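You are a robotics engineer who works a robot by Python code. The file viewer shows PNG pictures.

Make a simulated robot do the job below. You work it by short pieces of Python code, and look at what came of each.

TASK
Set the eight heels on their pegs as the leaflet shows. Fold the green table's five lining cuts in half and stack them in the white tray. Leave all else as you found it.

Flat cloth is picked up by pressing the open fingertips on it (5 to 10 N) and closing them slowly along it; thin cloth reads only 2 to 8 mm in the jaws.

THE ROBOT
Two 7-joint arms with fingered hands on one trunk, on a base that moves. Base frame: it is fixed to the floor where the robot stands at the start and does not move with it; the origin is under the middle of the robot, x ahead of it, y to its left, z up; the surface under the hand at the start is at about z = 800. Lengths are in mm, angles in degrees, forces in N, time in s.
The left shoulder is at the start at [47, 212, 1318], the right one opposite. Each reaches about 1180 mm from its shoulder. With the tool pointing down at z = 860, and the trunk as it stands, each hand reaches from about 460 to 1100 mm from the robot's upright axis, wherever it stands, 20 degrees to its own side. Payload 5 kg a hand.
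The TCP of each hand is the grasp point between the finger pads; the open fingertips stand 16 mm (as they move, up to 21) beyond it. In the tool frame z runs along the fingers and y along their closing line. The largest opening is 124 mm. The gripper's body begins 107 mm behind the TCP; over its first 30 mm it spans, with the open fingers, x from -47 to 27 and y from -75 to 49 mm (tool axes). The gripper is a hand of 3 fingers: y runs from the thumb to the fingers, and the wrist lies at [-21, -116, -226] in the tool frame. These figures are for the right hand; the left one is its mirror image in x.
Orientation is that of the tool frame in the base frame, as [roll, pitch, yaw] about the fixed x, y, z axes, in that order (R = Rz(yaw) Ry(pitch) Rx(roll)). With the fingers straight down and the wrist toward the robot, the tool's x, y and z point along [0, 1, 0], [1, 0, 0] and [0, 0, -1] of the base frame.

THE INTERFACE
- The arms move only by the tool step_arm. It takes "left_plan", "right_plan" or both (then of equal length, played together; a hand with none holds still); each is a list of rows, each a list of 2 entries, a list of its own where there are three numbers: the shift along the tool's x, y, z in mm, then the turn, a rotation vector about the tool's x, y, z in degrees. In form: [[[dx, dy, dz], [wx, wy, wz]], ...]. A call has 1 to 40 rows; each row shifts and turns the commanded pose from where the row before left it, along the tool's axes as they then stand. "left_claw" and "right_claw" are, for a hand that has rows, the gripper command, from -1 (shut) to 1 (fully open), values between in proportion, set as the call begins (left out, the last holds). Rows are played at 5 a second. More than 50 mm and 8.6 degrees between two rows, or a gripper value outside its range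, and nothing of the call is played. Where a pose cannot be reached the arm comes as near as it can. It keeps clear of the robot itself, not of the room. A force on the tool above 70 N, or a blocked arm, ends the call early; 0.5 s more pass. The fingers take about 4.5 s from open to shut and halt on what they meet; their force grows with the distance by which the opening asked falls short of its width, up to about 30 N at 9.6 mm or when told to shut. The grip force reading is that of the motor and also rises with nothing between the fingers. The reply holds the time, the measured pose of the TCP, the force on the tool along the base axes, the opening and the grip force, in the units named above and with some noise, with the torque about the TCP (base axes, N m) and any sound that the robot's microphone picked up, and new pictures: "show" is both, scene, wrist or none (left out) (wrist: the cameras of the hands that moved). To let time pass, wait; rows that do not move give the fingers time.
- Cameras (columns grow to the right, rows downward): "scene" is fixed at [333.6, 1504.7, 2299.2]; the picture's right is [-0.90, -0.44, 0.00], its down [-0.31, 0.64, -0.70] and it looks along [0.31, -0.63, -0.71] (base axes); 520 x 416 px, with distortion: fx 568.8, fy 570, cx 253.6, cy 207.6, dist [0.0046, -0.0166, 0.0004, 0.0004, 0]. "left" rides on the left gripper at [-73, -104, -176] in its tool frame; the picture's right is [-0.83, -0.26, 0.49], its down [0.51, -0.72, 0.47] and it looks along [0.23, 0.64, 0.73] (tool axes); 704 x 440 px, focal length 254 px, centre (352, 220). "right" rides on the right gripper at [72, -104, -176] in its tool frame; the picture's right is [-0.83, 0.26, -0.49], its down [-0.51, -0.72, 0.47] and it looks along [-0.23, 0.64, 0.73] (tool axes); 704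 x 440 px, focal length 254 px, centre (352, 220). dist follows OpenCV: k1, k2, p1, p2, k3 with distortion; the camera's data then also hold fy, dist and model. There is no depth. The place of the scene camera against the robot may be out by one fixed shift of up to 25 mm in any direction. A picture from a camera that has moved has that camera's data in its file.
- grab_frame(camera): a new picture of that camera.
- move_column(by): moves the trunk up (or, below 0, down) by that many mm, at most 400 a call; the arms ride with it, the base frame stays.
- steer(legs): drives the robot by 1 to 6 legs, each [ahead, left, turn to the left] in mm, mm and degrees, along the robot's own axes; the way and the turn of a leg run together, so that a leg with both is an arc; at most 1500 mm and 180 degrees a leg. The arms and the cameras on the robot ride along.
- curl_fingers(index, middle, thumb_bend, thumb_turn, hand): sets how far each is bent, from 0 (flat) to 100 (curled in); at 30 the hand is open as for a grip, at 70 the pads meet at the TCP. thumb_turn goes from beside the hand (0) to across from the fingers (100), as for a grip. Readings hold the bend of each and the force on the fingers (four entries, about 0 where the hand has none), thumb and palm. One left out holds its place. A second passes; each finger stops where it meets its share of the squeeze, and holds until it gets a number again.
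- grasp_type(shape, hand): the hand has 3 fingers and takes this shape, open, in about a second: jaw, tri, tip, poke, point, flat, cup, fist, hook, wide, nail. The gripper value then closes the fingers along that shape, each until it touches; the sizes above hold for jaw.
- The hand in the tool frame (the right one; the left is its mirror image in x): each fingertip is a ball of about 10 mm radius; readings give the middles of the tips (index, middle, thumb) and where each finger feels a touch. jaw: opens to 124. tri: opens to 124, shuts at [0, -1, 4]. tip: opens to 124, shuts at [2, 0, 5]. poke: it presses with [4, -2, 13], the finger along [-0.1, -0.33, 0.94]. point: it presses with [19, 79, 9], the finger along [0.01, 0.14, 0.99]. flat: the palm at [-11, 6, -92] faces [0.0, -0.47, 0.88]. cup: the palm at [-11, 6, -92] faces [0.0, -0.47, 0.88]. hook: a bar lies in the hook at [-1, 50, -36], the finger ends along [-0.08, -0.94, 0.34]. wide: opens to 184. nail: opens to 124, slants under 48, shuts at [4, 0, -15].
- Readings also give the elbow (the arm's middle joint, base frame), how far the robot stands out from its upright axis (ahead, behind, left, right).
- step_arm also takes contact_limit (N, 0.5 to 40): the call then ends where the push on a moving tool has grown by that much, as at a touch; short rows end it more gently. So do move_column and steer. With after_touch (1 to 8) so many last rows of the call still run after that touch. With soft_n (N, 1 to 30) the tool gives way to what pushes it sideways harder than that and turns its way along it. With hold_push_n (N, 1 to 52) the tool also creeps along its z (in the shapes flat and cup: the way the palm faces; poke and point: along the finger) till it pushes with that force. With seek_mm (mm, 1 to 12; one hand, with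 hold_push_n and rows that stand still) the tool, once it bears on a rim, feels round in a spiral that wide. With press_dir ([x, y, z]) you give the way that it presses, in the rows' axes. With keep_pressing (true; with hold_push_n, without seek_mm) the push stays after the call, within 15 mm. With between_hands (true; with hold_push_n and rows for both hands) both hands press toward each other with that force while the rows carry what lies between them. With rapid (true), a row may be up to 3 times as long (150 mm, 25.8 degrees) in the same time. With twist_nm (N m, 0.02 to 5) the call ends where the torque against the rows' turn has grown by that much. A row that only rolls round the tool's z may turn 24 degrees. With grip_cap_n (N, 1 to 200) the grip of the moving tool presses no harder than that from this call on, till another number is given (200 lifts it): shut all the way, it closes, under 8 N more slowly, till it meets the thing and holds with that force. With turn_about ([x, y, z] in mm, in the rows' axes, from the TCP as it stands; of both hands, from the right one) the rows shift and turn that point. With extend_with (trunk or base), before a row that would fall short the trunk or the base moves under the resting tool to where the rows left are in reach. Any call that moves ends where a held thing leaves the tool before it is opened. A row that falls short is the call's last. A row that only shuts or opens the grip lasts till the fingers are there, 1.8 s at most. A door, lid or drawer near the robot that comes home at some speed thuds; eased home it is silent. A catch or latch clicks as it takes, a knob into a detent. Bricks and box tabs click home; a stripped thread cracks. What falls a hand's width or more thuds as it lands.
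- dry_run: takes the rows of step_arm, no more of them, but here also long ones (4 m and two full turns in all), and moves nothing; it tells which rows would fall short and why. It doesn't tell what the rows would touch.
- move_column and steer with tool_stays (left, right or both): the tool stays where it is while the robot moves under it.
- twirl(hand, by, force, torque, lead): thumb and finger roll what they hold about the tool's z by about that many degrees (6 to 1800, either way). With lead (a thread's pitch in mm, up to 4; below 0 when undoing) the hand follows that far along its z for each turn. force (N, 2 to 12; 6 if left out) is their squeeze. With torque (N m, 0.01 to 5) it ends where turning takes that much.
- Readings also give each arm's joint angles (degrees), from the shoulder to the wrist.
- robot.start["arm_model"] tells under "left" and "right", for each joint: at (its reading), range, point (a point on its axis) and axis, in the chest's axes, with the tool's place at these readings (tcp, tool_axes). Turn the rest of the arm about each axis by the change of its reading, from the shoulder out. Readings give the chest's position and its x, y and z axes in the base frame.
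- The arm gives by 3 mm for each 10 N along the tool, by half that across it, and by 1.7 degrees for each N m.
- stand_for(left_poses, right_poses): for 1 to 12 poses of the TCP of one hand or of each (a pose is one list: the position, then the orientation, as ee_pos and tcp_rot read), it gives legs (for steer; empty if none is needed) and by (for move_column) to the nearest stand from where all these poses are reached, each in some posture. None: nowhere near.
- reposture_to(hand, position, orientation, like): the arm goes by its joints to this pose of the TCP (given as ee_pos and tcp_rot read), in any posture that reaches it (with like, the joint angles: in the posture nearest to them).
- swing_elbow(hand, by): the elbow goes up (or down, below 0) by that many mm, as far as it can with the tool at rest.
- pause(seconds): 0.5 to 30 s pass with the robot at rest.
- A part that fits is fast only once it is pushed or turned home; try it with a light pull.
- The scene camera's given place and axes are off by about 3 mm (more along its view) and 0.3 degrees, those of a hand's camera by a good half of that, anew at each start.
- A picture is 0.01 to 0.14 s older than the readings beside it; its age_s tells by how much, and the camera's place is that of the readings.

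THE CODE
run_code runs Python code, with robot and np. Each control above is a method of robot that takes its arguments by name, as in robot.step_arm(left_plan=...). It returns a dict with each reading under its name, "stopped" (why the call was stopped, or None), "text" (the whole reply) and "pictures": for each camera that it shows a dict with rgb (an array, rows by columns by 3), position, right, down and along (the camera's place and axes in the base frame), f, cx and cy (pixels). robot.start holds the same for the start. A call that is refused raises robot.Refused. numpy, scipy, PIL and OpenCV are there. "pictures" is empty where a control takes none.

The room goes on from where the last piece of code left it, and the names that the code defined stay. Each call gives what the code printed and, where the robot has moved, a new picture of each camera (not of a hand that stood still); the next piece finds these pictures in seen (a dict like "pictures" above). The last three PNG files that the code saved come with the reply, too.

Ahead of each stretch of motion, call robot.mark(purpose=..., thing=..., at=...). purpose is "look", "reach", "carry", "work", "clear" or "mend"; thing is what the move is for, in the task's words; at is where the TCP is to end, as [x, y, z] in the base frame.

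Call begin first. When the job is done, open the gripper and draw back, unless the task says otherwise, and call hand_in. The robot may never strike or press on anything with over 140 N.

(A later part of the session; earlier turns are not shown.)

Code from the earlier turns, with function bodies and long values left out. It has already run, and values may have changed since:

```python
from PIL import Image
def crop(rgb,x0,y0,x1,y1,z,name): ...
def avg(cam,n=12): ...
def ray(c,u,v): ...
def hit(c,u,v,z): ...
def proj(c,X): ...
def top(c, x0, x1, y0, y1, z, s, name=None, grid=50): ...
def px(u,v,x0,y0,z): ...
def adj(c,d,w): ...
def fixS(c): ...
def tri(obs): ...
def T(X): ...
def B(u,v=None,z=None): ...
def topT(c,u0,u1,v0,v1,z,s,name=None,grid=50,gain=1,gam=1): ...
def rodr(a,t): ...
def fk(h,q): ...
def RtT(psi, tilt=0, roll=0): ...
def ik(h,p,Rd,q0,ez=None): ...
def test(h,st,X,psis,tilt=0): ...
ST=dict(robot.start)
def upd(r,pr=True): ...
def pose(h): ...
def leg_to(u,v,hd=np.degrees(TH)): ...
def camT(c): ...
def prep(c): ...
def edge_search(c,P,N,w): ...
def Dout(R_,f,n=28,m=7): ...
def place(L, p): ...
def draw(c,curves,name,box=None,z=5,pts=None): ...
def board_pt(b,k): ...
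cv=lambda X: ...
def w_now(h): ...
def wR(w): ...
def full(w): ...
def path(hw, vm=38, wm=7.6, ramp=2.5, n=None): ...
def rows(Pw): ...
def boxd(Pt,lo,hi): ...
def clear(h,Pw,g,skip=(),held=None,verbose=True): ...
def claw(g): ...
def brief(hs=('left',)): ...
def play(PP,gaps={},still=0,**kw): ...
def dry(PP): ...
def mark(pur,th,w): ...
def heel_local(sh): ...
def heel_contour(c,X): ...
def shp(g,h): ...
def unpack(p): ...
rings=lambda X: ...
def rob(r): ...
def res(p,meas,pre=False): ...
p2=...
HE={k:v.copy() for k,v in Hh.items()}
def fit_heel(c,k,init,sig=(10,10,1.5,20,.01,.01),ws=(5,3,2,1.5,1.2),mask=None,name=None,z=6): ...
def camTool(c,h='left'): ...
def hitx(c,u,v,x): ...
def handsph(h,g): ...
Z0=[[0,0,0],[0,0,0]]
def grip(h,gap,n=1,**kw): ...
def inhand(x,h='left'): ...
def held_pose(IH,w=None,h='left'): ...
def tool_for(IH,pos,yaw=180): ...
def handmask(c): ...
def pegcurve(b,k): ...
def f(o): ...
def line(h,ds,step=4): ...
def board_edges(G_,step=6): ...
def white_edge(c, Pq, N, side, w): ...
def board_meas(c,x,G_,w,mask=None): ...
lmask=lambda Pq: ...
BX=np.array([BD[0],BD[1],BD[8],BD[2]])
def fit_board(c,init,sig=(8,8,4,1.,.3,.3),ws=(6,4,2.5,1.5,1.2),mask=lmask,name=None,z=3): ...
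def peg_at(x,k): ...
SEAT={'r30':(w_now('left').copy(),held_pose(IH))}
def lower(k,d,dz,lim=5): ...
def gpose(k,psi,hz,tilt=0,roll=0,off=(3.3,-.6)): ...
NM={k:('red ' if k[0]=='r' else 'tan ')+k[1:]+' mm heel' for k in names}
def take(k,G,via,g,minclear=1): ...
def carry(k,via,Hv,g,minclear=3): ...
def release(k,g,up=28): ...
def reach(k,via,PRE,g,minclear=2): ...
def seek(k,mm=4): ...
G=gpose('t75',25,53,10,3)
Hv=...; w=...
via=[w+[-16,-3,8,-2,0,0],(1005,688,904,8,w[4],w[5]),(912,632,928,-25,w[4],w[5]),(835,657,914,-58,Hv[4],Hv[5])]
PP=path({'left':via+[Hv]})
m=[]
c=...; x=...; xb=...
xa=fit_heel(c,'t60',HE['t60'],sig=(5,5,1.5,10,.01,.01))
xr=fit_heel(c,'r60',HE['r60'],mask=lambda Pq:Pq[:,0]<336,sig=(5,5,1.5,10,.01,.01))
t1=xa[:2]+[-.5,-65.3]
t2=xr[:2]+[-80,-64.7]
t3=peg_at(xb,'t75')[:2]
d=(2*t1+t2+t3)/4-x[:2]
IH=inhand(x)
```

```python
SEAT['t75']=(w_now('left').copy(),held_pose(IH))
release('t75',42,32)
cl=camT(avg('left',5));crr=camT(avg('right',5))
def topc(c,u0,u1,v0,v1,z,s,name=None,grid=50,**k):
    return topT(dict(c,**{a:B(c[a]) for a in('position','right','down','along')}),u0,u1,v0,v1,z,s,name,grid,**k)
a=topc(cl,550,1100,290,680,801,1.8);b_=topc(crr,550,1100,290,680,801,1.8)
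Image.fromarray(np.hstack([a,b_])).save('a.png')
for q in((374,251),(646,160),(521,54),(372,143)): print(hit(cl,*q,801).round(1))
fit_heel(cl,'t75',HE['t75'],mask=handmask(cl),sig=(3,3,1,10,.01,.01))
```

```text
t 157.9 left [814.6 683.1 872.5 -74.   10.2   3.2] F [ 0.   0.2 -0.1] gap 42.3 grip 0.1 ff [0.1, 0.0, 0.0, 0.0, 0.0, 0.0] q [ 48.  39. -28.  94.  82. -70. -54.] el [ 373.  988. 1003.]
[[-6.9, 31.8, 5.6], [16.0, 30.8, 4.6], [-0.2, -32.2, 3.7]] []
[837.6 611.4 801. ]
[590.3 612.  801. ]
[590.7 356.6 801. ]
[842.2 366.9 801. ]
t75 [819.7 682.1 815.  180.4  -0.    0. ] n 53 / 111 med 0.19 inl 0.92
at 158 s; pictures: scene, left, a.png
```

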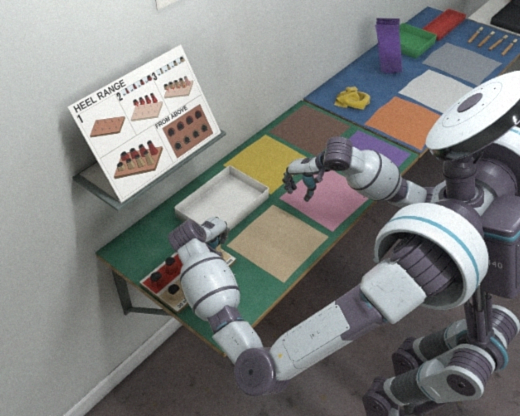

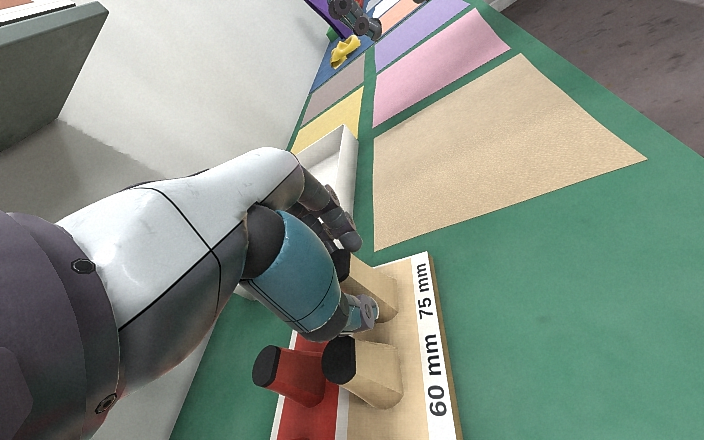

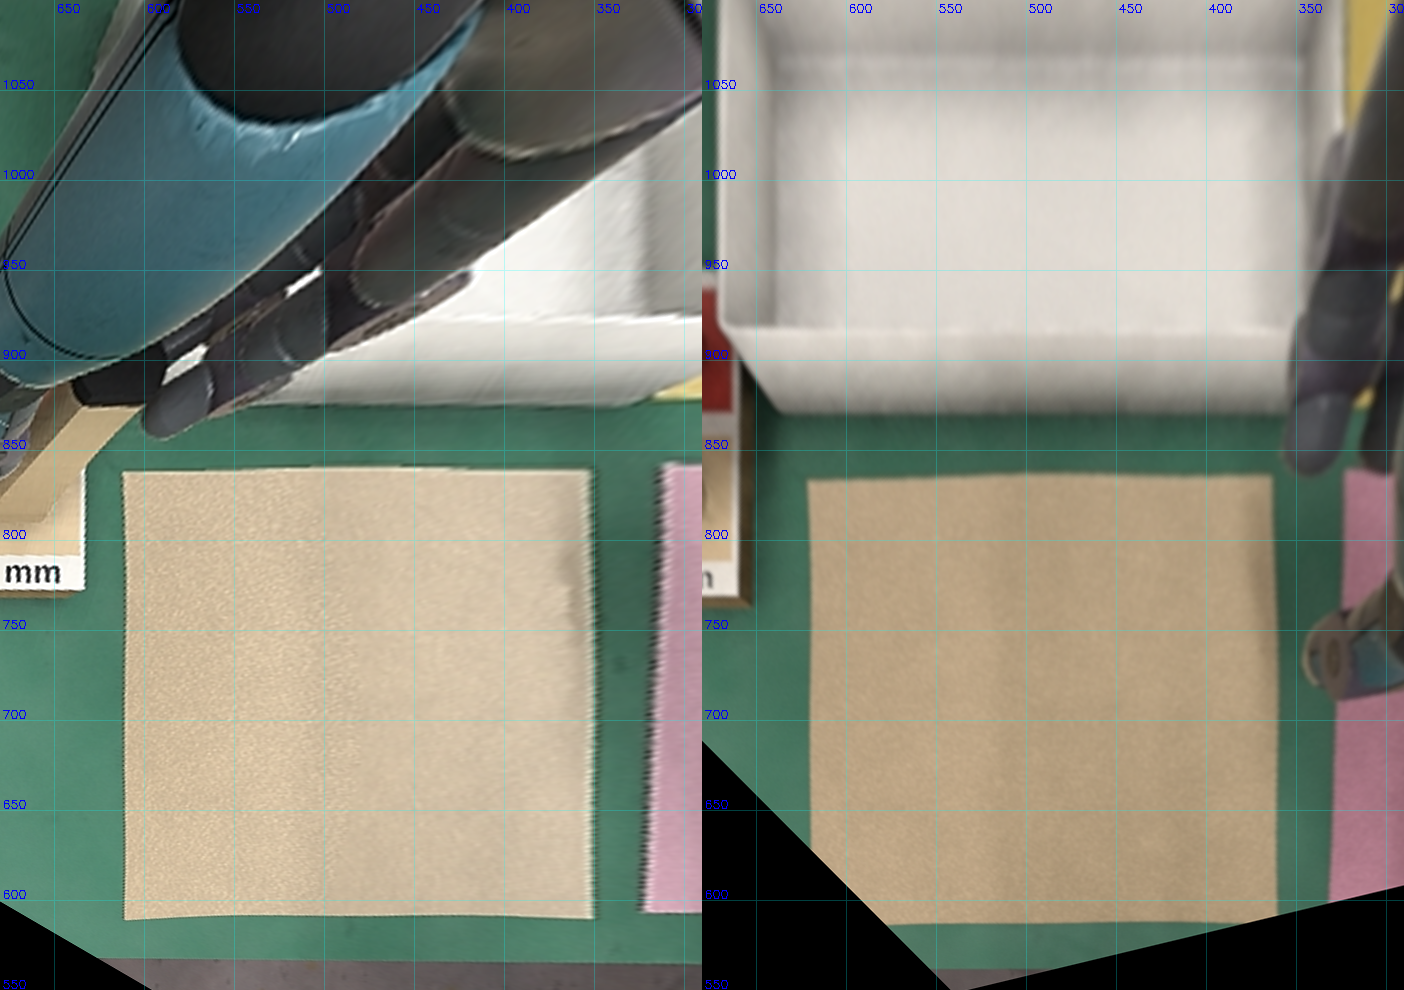

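```python
w=w_now('left');wr=w_now('right')
LW=np.array([714.5,583,832,0,1,0.]);RW=np.array([711.5,389,832,0,1,0.])
PP=path({'left':[w+[0,0,42,4,-2,0],(765,625,915,-32,4,1),LW],'right':[wr*.9+RW*.1,wr*.55+RW*.45,RW]})
_=clear('left',PP['left'],44);_=clear('right',PP['right'],44);d=dry(PP)
if 'every row is in reach' in d['text']:
    mark('reach','tan lining cut',LW)
    r=play(PP,{'left':45})
    cl=camT(avg('left',4));crr=camT(avg('right',4))
    Image.fromarray(np.hstack([topc(cl,550,900,320,660,801,2),topc(crr,550,900,320,660,801,2)])).save('a.png')
```

```text
left 13 rows; ik err 0.0; q [ 31.  23. -31. 121.   4. -87.  38.] hand-t60 4@0; hand-t75 5@0; hand-table 15@13;
right 13 rows; ik err 0.0; q [ 31.  24. -32. 121.   5. -87.  39.] hand-table 15@13;
every row is in reach
left fingertips at the last pose, as now bent (base frame): [[865.0, 372.0, 827.0], [871.0, 395.0, 827.0], [806.0, 395.0, 828.0]]
right fingertips at the last pose, as now bent (base frame): [[819.0, 199.0, 828.0], [813.0, 177.0, 828.0], [754.0, 208.0, 828.0]]
t 161.0 left [714.3 583.2 830.9  -0.    1.    0.2] F [ 1.   1.2 -1.7] gap 45.2 grip 0.2 ff [0.1, 0.0, 0.0, 0.0, 0.0, 0.0] q [ 32.  25. -34. 121.   5. -86.  40.] el [290. 885. 898.]
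t 161.0 right [711.4 388.8 832.5  -0.2   0.7   0. ] F [-0.2 -0.1  0.1] gap 44.1 grip 0.0 ff [0.1, 0.0, 0.0, 0.0, 0.0, 0.1] q [ 31.  24. -32. 121.   5. -87.  39.] el [284.  97. 891.]
["left joints allow a turn about the tool's z of: [250.0, -50.0]", "right joints allow a turn about the tool's z of: [50.0, -250.0]"]
at 161 s; pictures: scene, right, left, a.png
```

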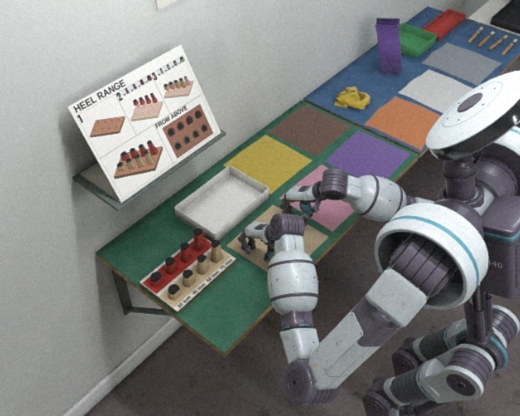

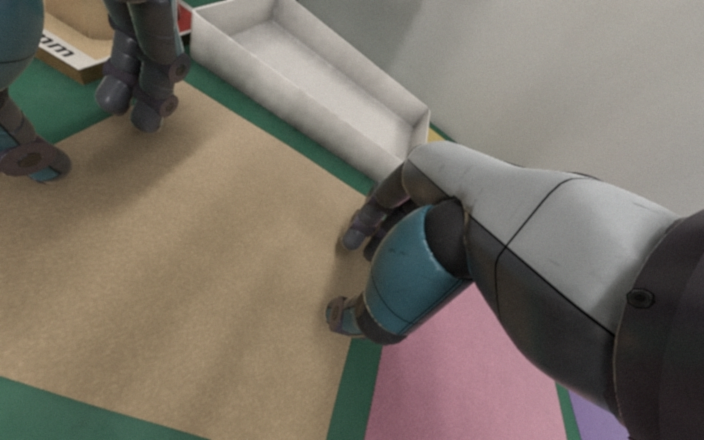

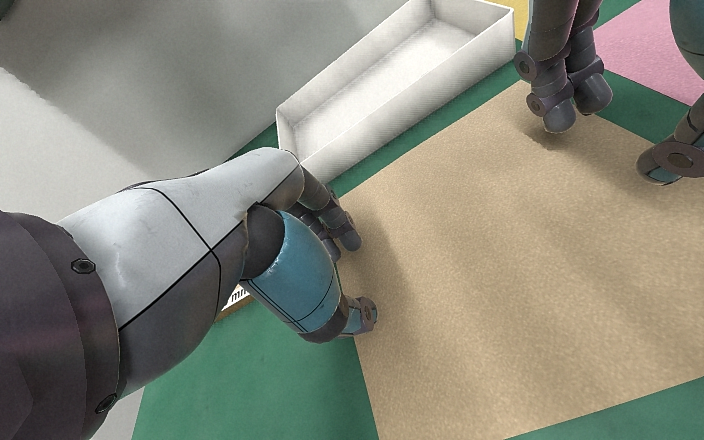

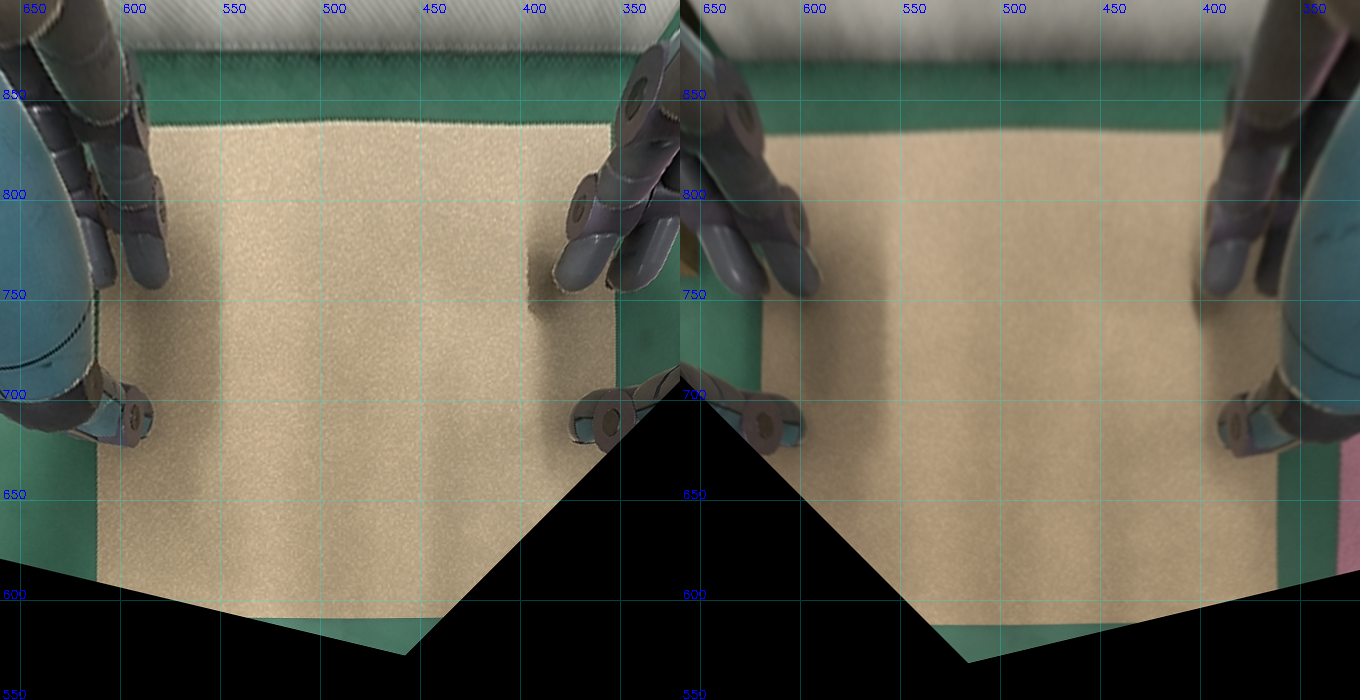

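```python
HS_=('left','right')
def extra(r): 
    e=[l for l in r['text'].split('\n') if not l.startswith(('left_','right_','t:','trunk','robot x','stands','chest','left joints','right joints'))]
    if e: print(e)
def both(rl,rr=None,**kw):
    r=upd(robot.step_arm(left_plan=rl,right_plan=rl if rr is None else rr,**kw));brief(HS_);extra(r);return r
mark('reach','tan lining cut',[713.5,583,816])
r=both([[[0,-.5,5],[0,0,0]]]*2+[Z0]*4,[[[0,-.2,5.5],[0,0,0]]]*2+[Z0]*4,hold_push_n=7,grip_cap_n=22)
print(ST['left_fingertips'],ST['right_fingertips'])
```

```text
t 162.5 left [713.  583.2 816.3  -0.1   0.6   0.2] F [1.4 1.6 9. ] gap 44.4 grip 0.0 ff [0.0, 0.1, 0.1, 0.1, 4.5, 0.1] q [ 31.  25. -34. 119.   5. -85.  40.] el [284. 883. 896.]
t 162.5 right [710.6 388.8 812.9  -0.2   0.4   0.1] F [-0.6 -0.5  8.9] gap 44.4 grip 0.1 ff [0.0, 0.0, 0.0, 0.0, 6.8, 0.0] q [ 30.  24. -32. 120.   4. -85.  39.] el [276.  98. 889.]
[[-8.3, 32.3, 4.7], [16.6, 31.1, 5.5], [0.0, -32.9, 4.7]] [[7.7, 32.0, 5.6], [-15.1, 31.8, 4.4], [0.2, -33.1, 2.7]]
at 163 s; pictures: scene, right, left
```

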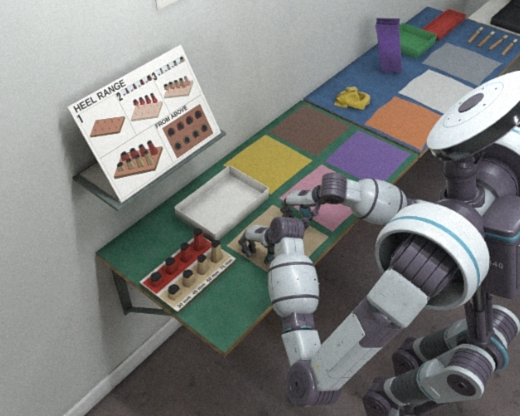

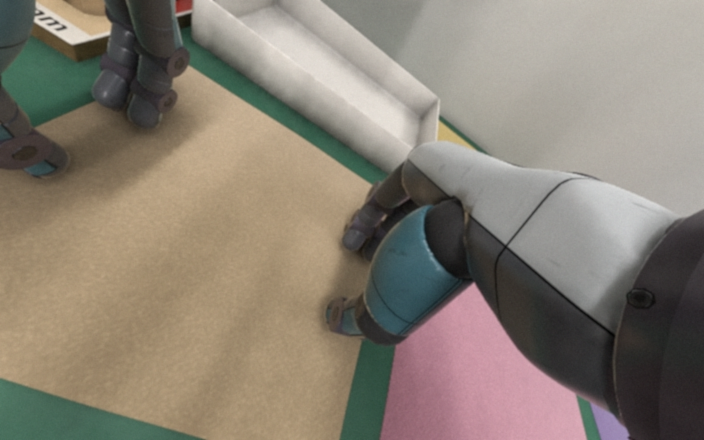

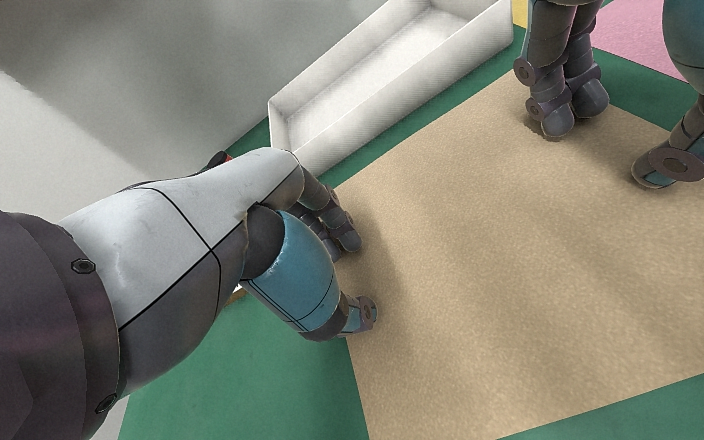

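```python
print('\n'.join(l for l in r['text'].split('\n') if any(s in l for s in('torque','touch','mean','bend'))))
print(T(ST['left_torque']),T(ST['right_torque']))
cl=camT(avg('left',4));crr=camT(avg('right',4))
crop(cl['rgb'],500,60,704,220,6,'a.png');crop(crr['rgb'],0,50,204,210,6,'b.png')
```

```text
left_mean force: [1.28, 0.82, 7.87]
left_torque: [-0.14, 0.44, -0.14]
left_bend: [56.0, 55.0, 56.0, 100.0]
left_touch: [-, -, [-6.0, -36.2, 15.9]]
right_mean force: [-0.55, -0.23, 5.29]
right_torque: [0.13, 0.24, 0.03]
right_bend: [56.0, 56.0, 55.0, 100.0]
right_touch: [-, -, [4.8, -38.5, 15.1]]
[-0.24502519  0.39136001 -0.14      ] [0.06623024 0.26478964 0.03      ]
at 163 s; pictures: a.png, b.png
```

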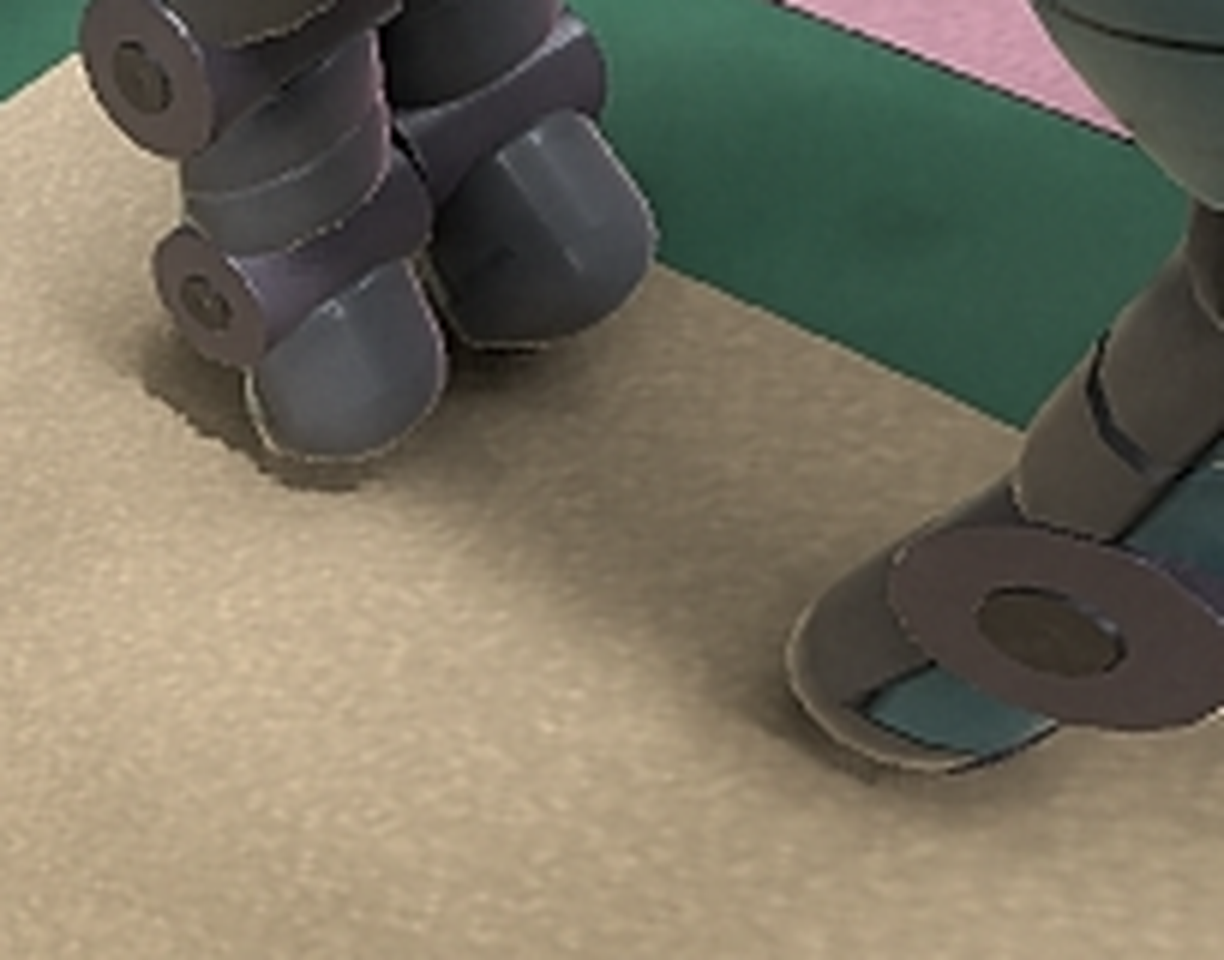

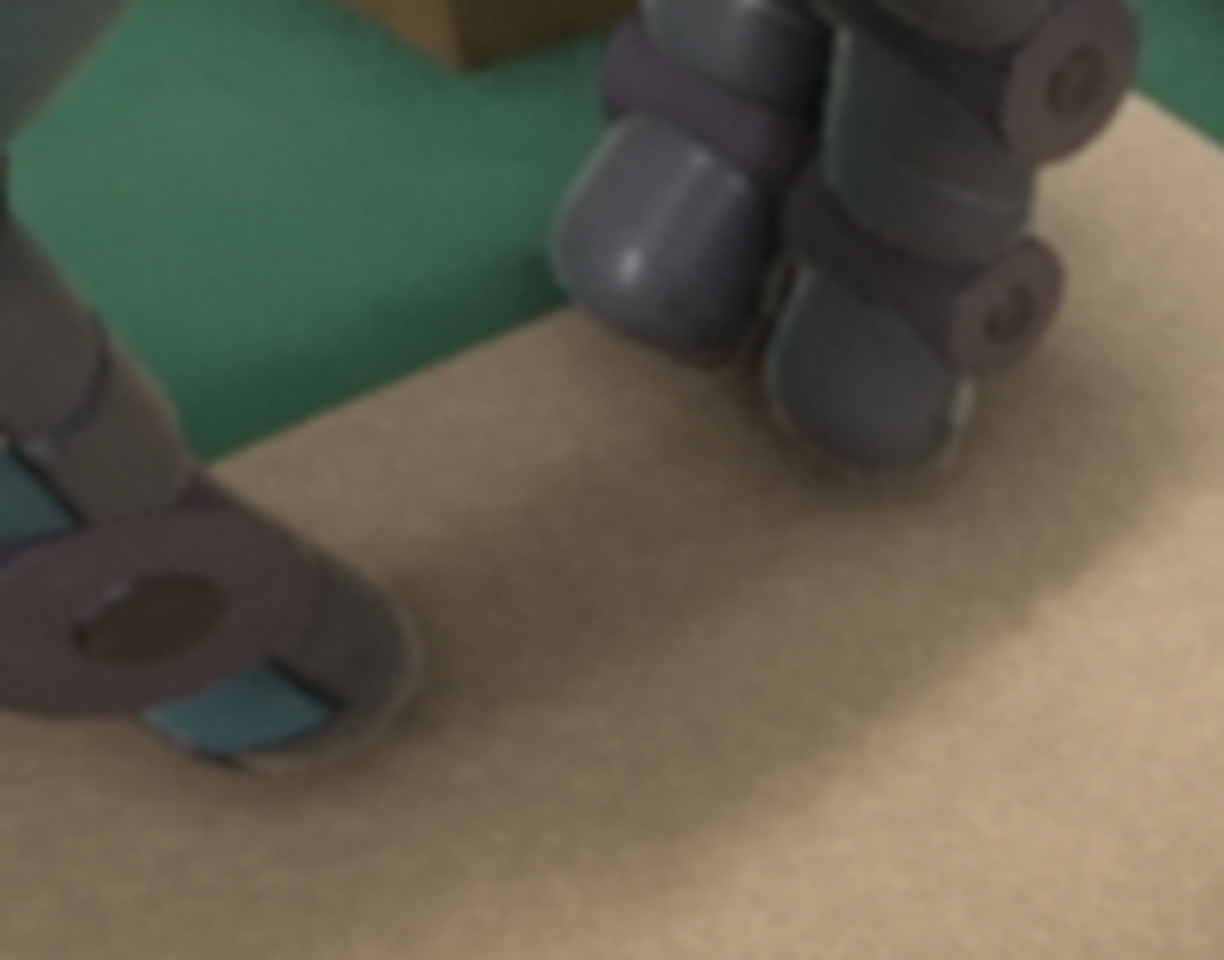

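```python
def touches(r): print(' | '.join(l for l in r['text'].split('\n') if any(s in l for s in('_touch','mean'))),T(ST['left_torque']).round(2),T(ST['right_torque']).round(2))
r=both([[[0,0,0],[1.1,0,0]]]*2+[Z0]*2,hold_push_n=7);touches(r)
```

```text
t 163.9 left [714.1 583.3 816.2  -0.1  -0.5   0.2] F [0.6 1.4 7.3] gap 43.5 grip 0.1 ff [5.7, 0.0, 0.0, 0.0, 0.0, 0.0] q [ 32.  25. -34. 119.   6. -86.  40.] el [289. 881. 896.]
t 163.9 right [711.4 388.7 812.8  -0.2  -0.5   0. ] F [ 0.5 -0.1  5.8] gap 44.4 grip 0.0 ff [0.0, 0.1, 0.1, 0.1, 0.1, 0.0] q [ 30.  24. -32. 119.   5. -86.  38.] el [279.  98. 889.]
left_mean force: [1.62, 1.13, 6.64] | left_touch: [[-13.7, 33.1, 15.8], -, -] | right_mean force: [0.04, -0.18, 5.56] [-0.24 -0.21 -0.12] [ 0.11 -0.22  0.02]
at 164 s; pictures: scene
```

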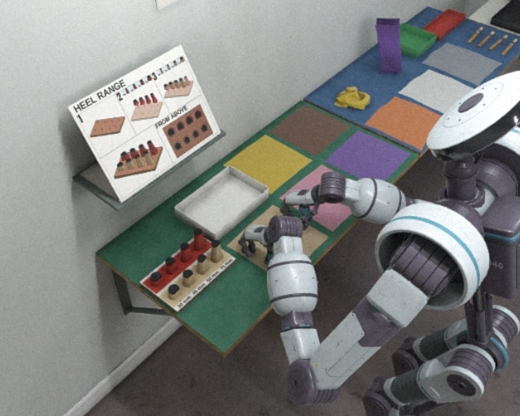

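```python
mark('work','tan lining cut',[714,583,816])
r=both([[[0,0,0],[-1.1,0,0]]]+[Z0]*9,hold_push_n=8,left_claw=-1,right_claw=-1);touches(r)
print(ST['left_fingertips'],ST['right_fingertips'])
cl=camT(avg('left',4));crr=camT(avg('right',4))
Image.fromarray(np.hstack([topc(cl,550,900,320,660,801,2),topc(crr,550,900,320,660,801,2)])).save('a.png')
```

```text
t 166.4 left [713.8 582.8 813.9  -0.1  -0.1   0.1] F [-0.3  1.4  3.1] gap 0.3 grip 21.8 ff [0.1, 0.1, 0.0, 0.0, 0.0, 0.0] q [ 31.  25. -34. 119.   6. -85.  40.] el [286. 883. 895.]
t 166.4 right [711.3 388.7 810.3   0.2  -0.1  -0.1] F [-0.7  0.4  1.1] gap 14.2 grip 22.7 ff [0.1, 0.0, 0.0, 0.0, 0.0, 0.0] q [ 30.  24. -32. 119.   5. -85.  38.] el [278.  97. 889.]
left_mean force: [2.5, 0.22, 6.93] | right_mean force: [-1.64, 0.45, 7.07] [-0.25  0.13 -0.15] [ 0.02 -0.01  0.03]
[[-7.2, -3.9, 1.8], [15.8, -1.0, 3.1], [1.1, -14.8, 0.6]] [[7.8, 12.7, 1.0], [-15.8, 0.7, 2.7], [2.6, -7.2, -1.6]]
at 168 s; pictures: scene, right, left, a.png
```

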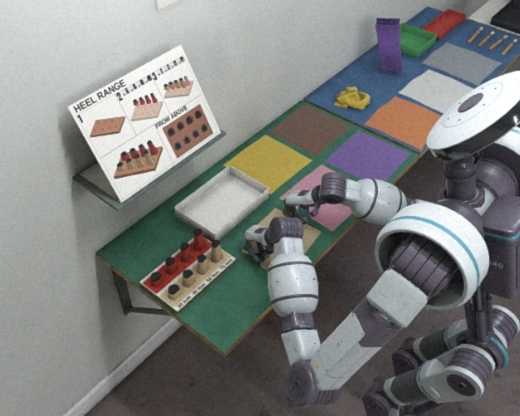

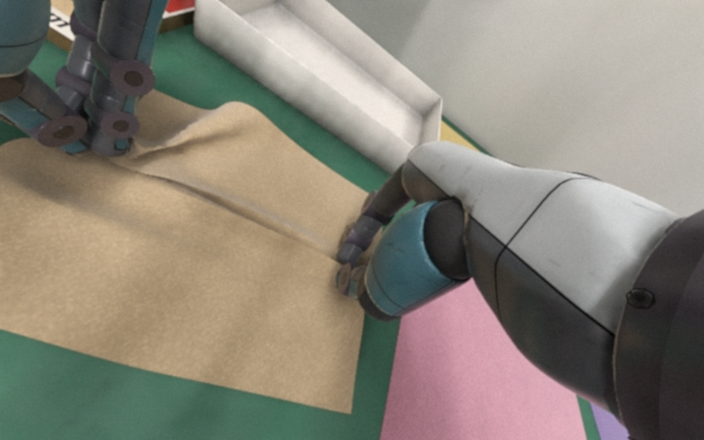

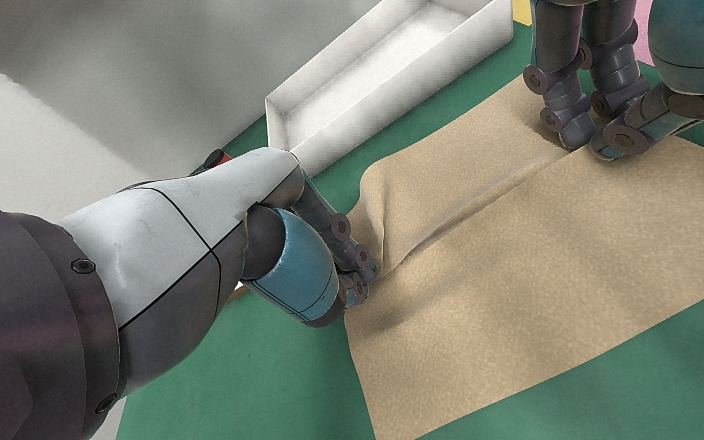

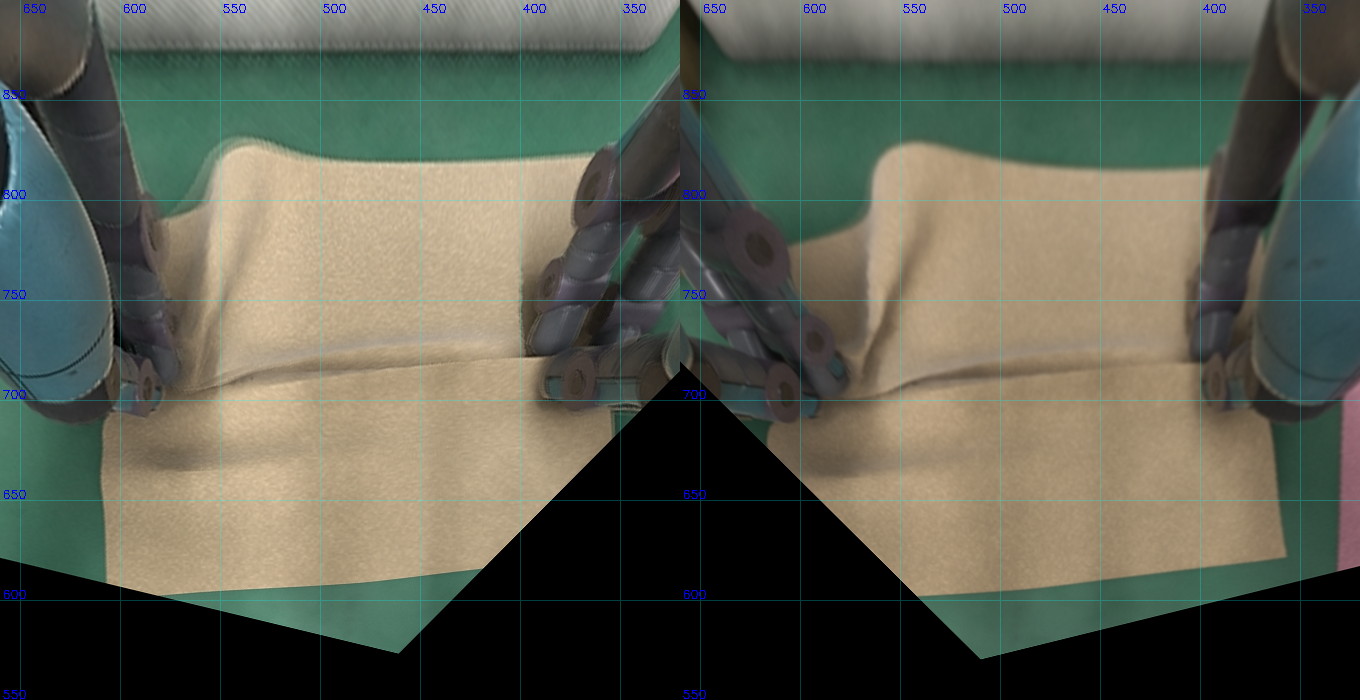

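```python
w=w_now('left');wr=w_now('right')
PP=path({'left':[w+[0,0,12,0,0,0],w+[6,0,140,0,0,0]],'right':[wr+[0,0,13,0,0,0],wr+[0,0,141,0,0,0]]},vm=20,ramp=3)
mark('work','tan lining cut',PP['left'][-1])
r=play(PP);touches(r);print(ST['left_fingertips'],ST['right_fingertips'])
cs_=avg('scene',8);crop(cs_['rgb'],170,130,390,320,5,'a.png')
```

```text
t 170.3 left [719.3 582.3 952.   -0.2   0.    0.3] F [ 1.   1.3 -1.8] gap 0.0 grip 22.3 ff [0.0, 0.0, 0.0, 0.0, 0.0, 0.1] q [  41.   23.  -30.  127.   12. -102.   38.] el [361. 867. 918.]
t 170.3 right [711.5 388.9 951.    0.2  -0.   -0.2] F [-0.1 -0.   0.2] gap 4.1 grip 22.0 ff [0.0, 0.0, 0.1, 0.0, 0.0, 0.0] q [  40.   22.  -28.  128.   11. -103.   36.] el [351. 112. 910.]
["left joints allow a turn about the tool's z of: [240.0, -40.0]", "right joints allow a turn about the tool's z of: [20.0, -250.0]"]
 [-0.25  0.03 -0.13] [0.03 0.01 0.01]
[[-10.4, -4.4, 3.3], [15.6, -1.6, 3.6], [1.8, -11.9, 0.5]] [[8.0, 12.2, 2.7], [-17.5, -0.9, 4.2], [1.9, -5.8, 0.4]]
at 171 s; pictures: scene, right, left, a.png
```

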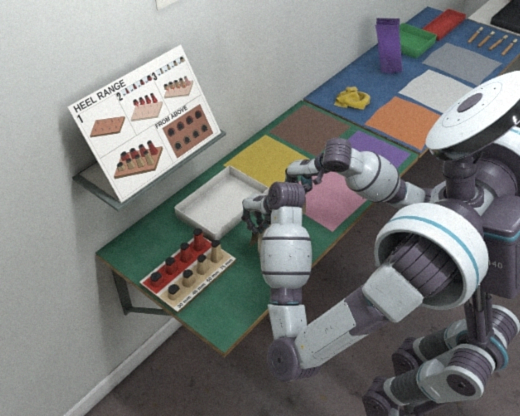

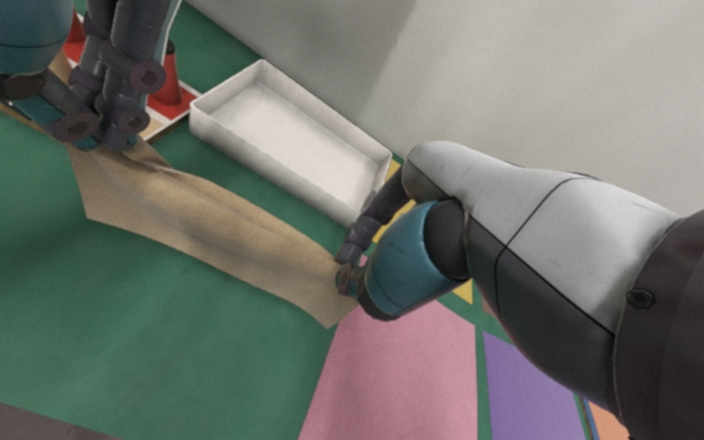

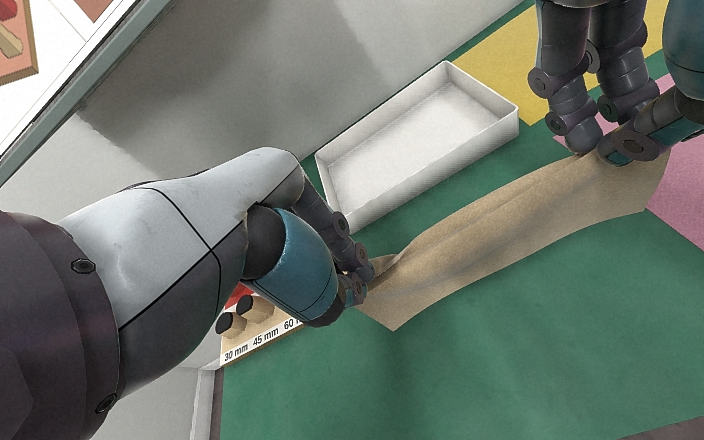

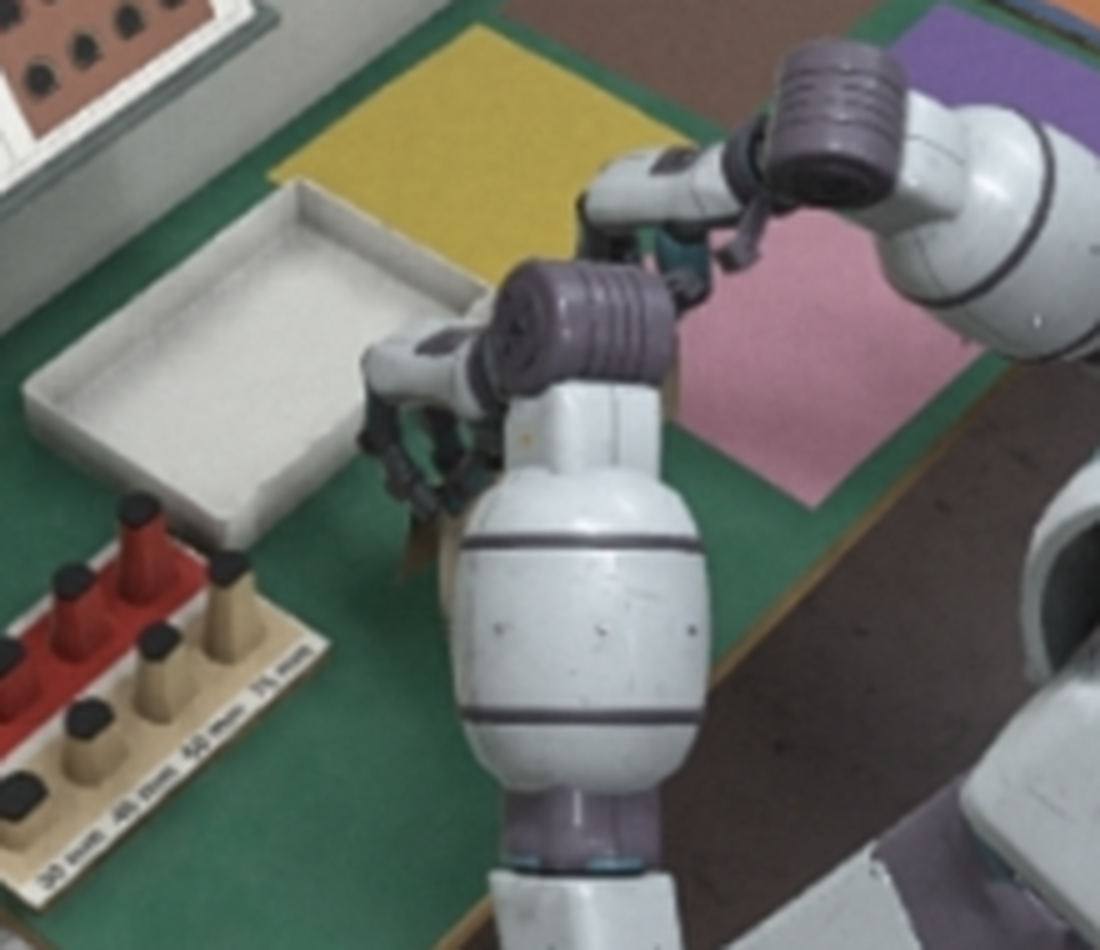

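```python
OFFR=np.array([-3.3,9.5,-3.4])   # right hand's told frame minus left hand's
cl=camT(avg('left',5));crr=camT(avg('right',5));cr_=adj(crr,-OFFR,np.zeros(3))
crop(cl['rgb'],320,100,704,350,4,'a.png');crop(crr['rgb'],0,80,400,350,4,'b.png')
for nm,a,b_ in(('NL',(392,331),(87,217)),('NR',(645,209),(327,329))): print(nm,*tri([(cl,a),(cr_,b_)]))
cS2=adj(camT(fixS(cs_)),p2[12:15]+[2,-3.5,0],p2[15:18])
for v in(590,600,610): 
    d=ray(cS2,*px(400,582,170,130,5));print(cS2['position']+d*(v-cS2['position'][1])/d[1])
```

```text
NL [700.98534297 608.21819076 824.73901248] [0.13, 0.16]
NR [698.57516441 344.77732166 842.74054991] [1.22, 0.92]
[754.41394266 590.         838.24179669]
[745.86432286 600.         853.65823146]
[737.31470305 610.         869.07466623]
at 171 s; pictures: a.png, b.png
```

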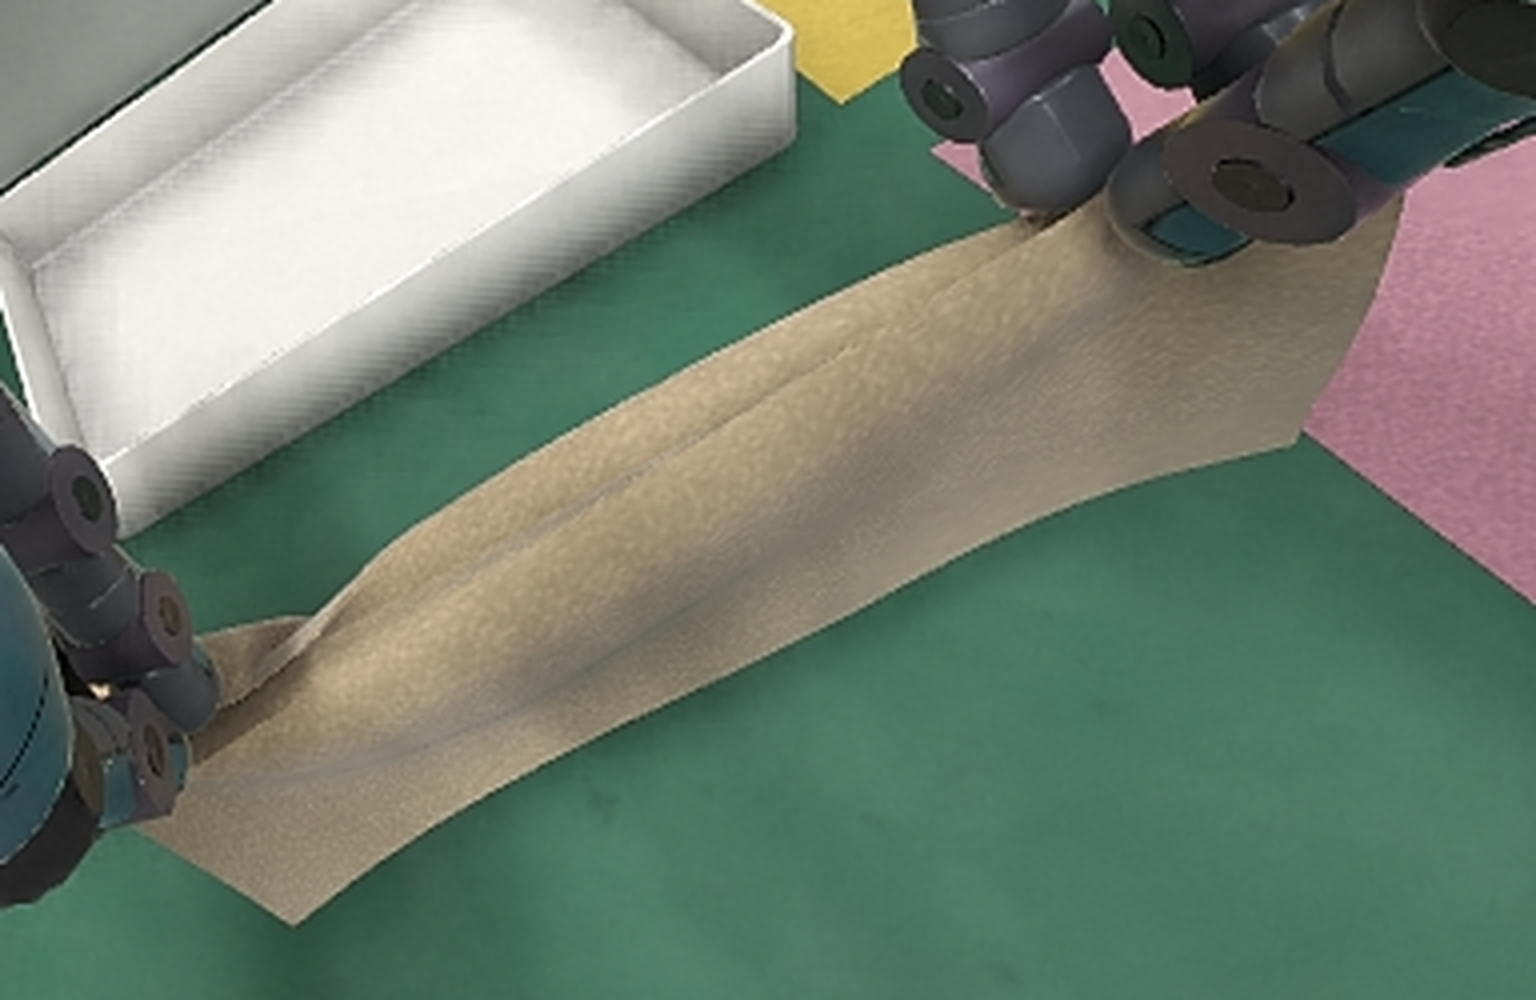

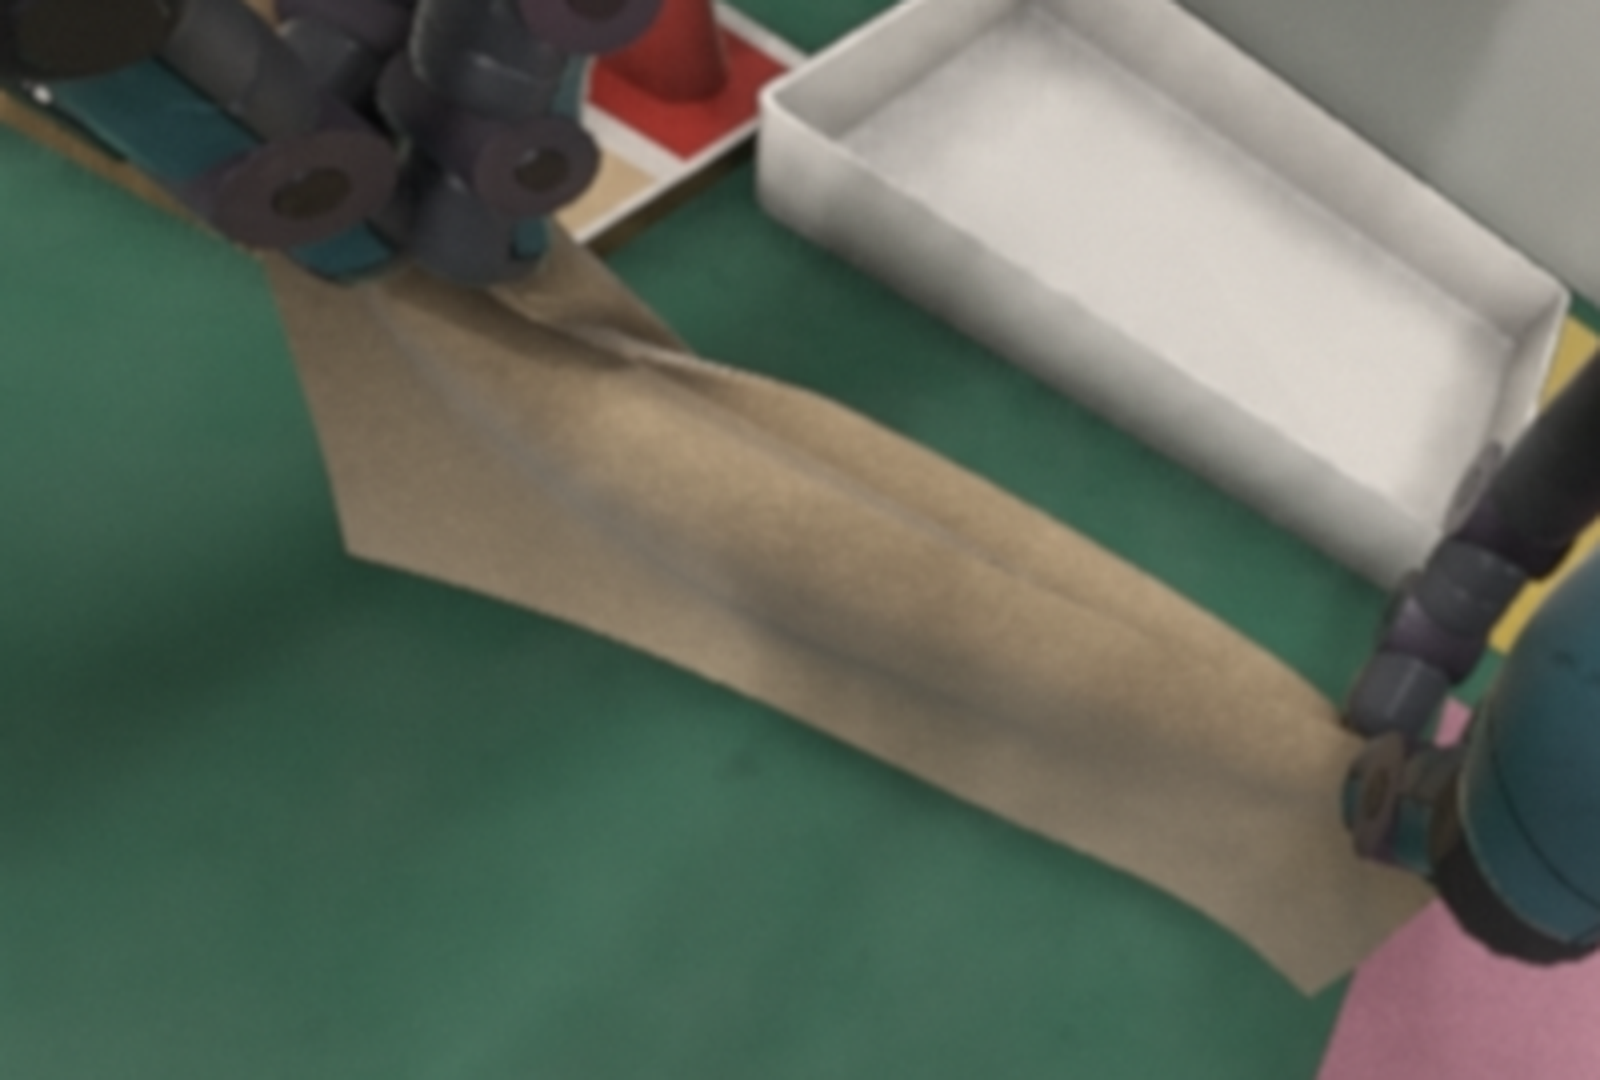

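```python
for nm,a,b_ in(('FR',(446,62),(391,152)),('NR',(519,108),None),('FL',(315,155),(262,60)),('NL',None,(190,103))):
    print(nm,[hit(cc,*q,850).round(1) for cc,q in((cl,a),(cr_,b_)) if q],tri([(cl,a),(cr_,b_)]) if a and b_ else '')
w=w_now('left');wr=w_now('right')
D_RL=wr[:3]-w[:3];print(D_RL)
def pair(ws,d=None):
    d=D_RL if d is None else d
    return {'left':[full(x) for x in ws],'right':[full(x)+np.r_[d,0,0,0] for x in ws]}
PP=path(pair([(830,580,935),(900,580,898),(960,580,872),(995,580,845)]),vm=22,ramp=3)
_=clear('left',PP['left'],0);_=clear('right',PP['right'],0);d=dry(PP)
```

```text
FR [array([1058. ,  336.7,  850. ]), array([1069.7,  336.4,  850. ])] (array([1039.79122367,  343.96505533,  864.80970885]), [1.92, 1.54])
NR [array([872.5, 335.5, 850. ])] 
FL [array([1061.4,  625.9,  850. ]), array([1065.6,  627.4,  850. ])] (array([1057.60554578,  624.69150284,  853.62011195]), [0.61, 0.64])
NL [array([879.3, 630.7, 850. ])] 
[  -7.74611868 -193.4024758    -1.        ]
left 17 rows; ik err 0.0; q [ 59.  13. -32.  76.  13. -73.  28.] hand-tray 19@17; hand-table 29@17;
right 17 rows; ik err 0.0; q [ 57.  13. -30.  78.  12. -74.  27.] hand-tray 26@17; hand-table 28@17;
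every row is in reach
left fingertips at the last pose, as now bent (base frame): [[1102.0, 306.0, 842.0], [1112.0, 331.0, 841.0], [1098.0, 320.0, 844.0]]
right fingertips at the last pose, as now bent (base frame): [[1067.0, 133.0, 840.0], [1047.0, 112.0, 839.0], [1047.0, 132.0, 842.0]]
at 171 s; pictures: scene
```

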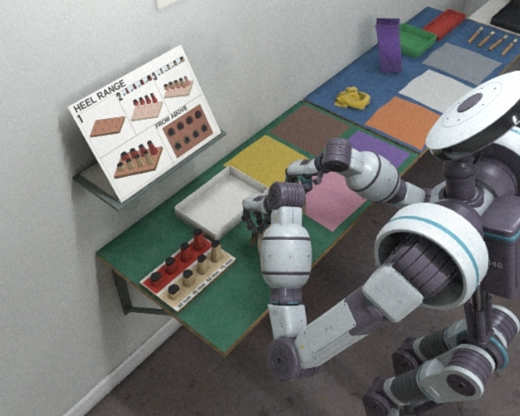

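```python
PP=path(pair([(830,582,935),(900,582,898),(960,582,872),(1000,582,843)]),vm=22,ramp=3)
mark('carry','tan lining cut',PP['left'][-1])
r=play(PP)
def look(u0=840,u1=1100,v0=310,v1=650,z=806,s=2.1,name='a.png'):
    global cl,crr,cr_
    cl=camT(avg('left',4));crr=camT(avg('right',4));cr_=adj(crr,-OFFR,np.zeros(3))
    Image.fromarray(np.hstack([topc(cl,u0,u1,v0,v1,z,s),topc(cr_,u0,u1,v0,v1,z,s)])).save(name)
look()
```

```text
t 175.2 left [1000.8  583.6  842.6    0.4    0.1    0. ] F [ 1.1  0.5 -1.6] gap 0.0 grip 21.8 ff [0.0, 0.0, 0.0, 0.1, 0.0, 0.1] q [ 59.  12. -31.  75.  13. -72.  27.] el [488. 782. 980.]
t 175.2 right [992.  387.8 840.8  -0.3  -0.1   0. ] F [-0.3  0.1 -0.4] gap 4.1 grip 22.7 ff [0.0, 0.0, 0.0, 0.0, 0.0, 0.0] q [ 58.  12. -30.  77.  12. -73.  27.] el [482. 191. 972.]
["left joints allow a turn about the tool's z of: [100.0, -60.0]", "right joints allow a turn about the tool's z of: [50.0, -100.0]"]
at 175 s; pictures: scene, right, left, a.png
```

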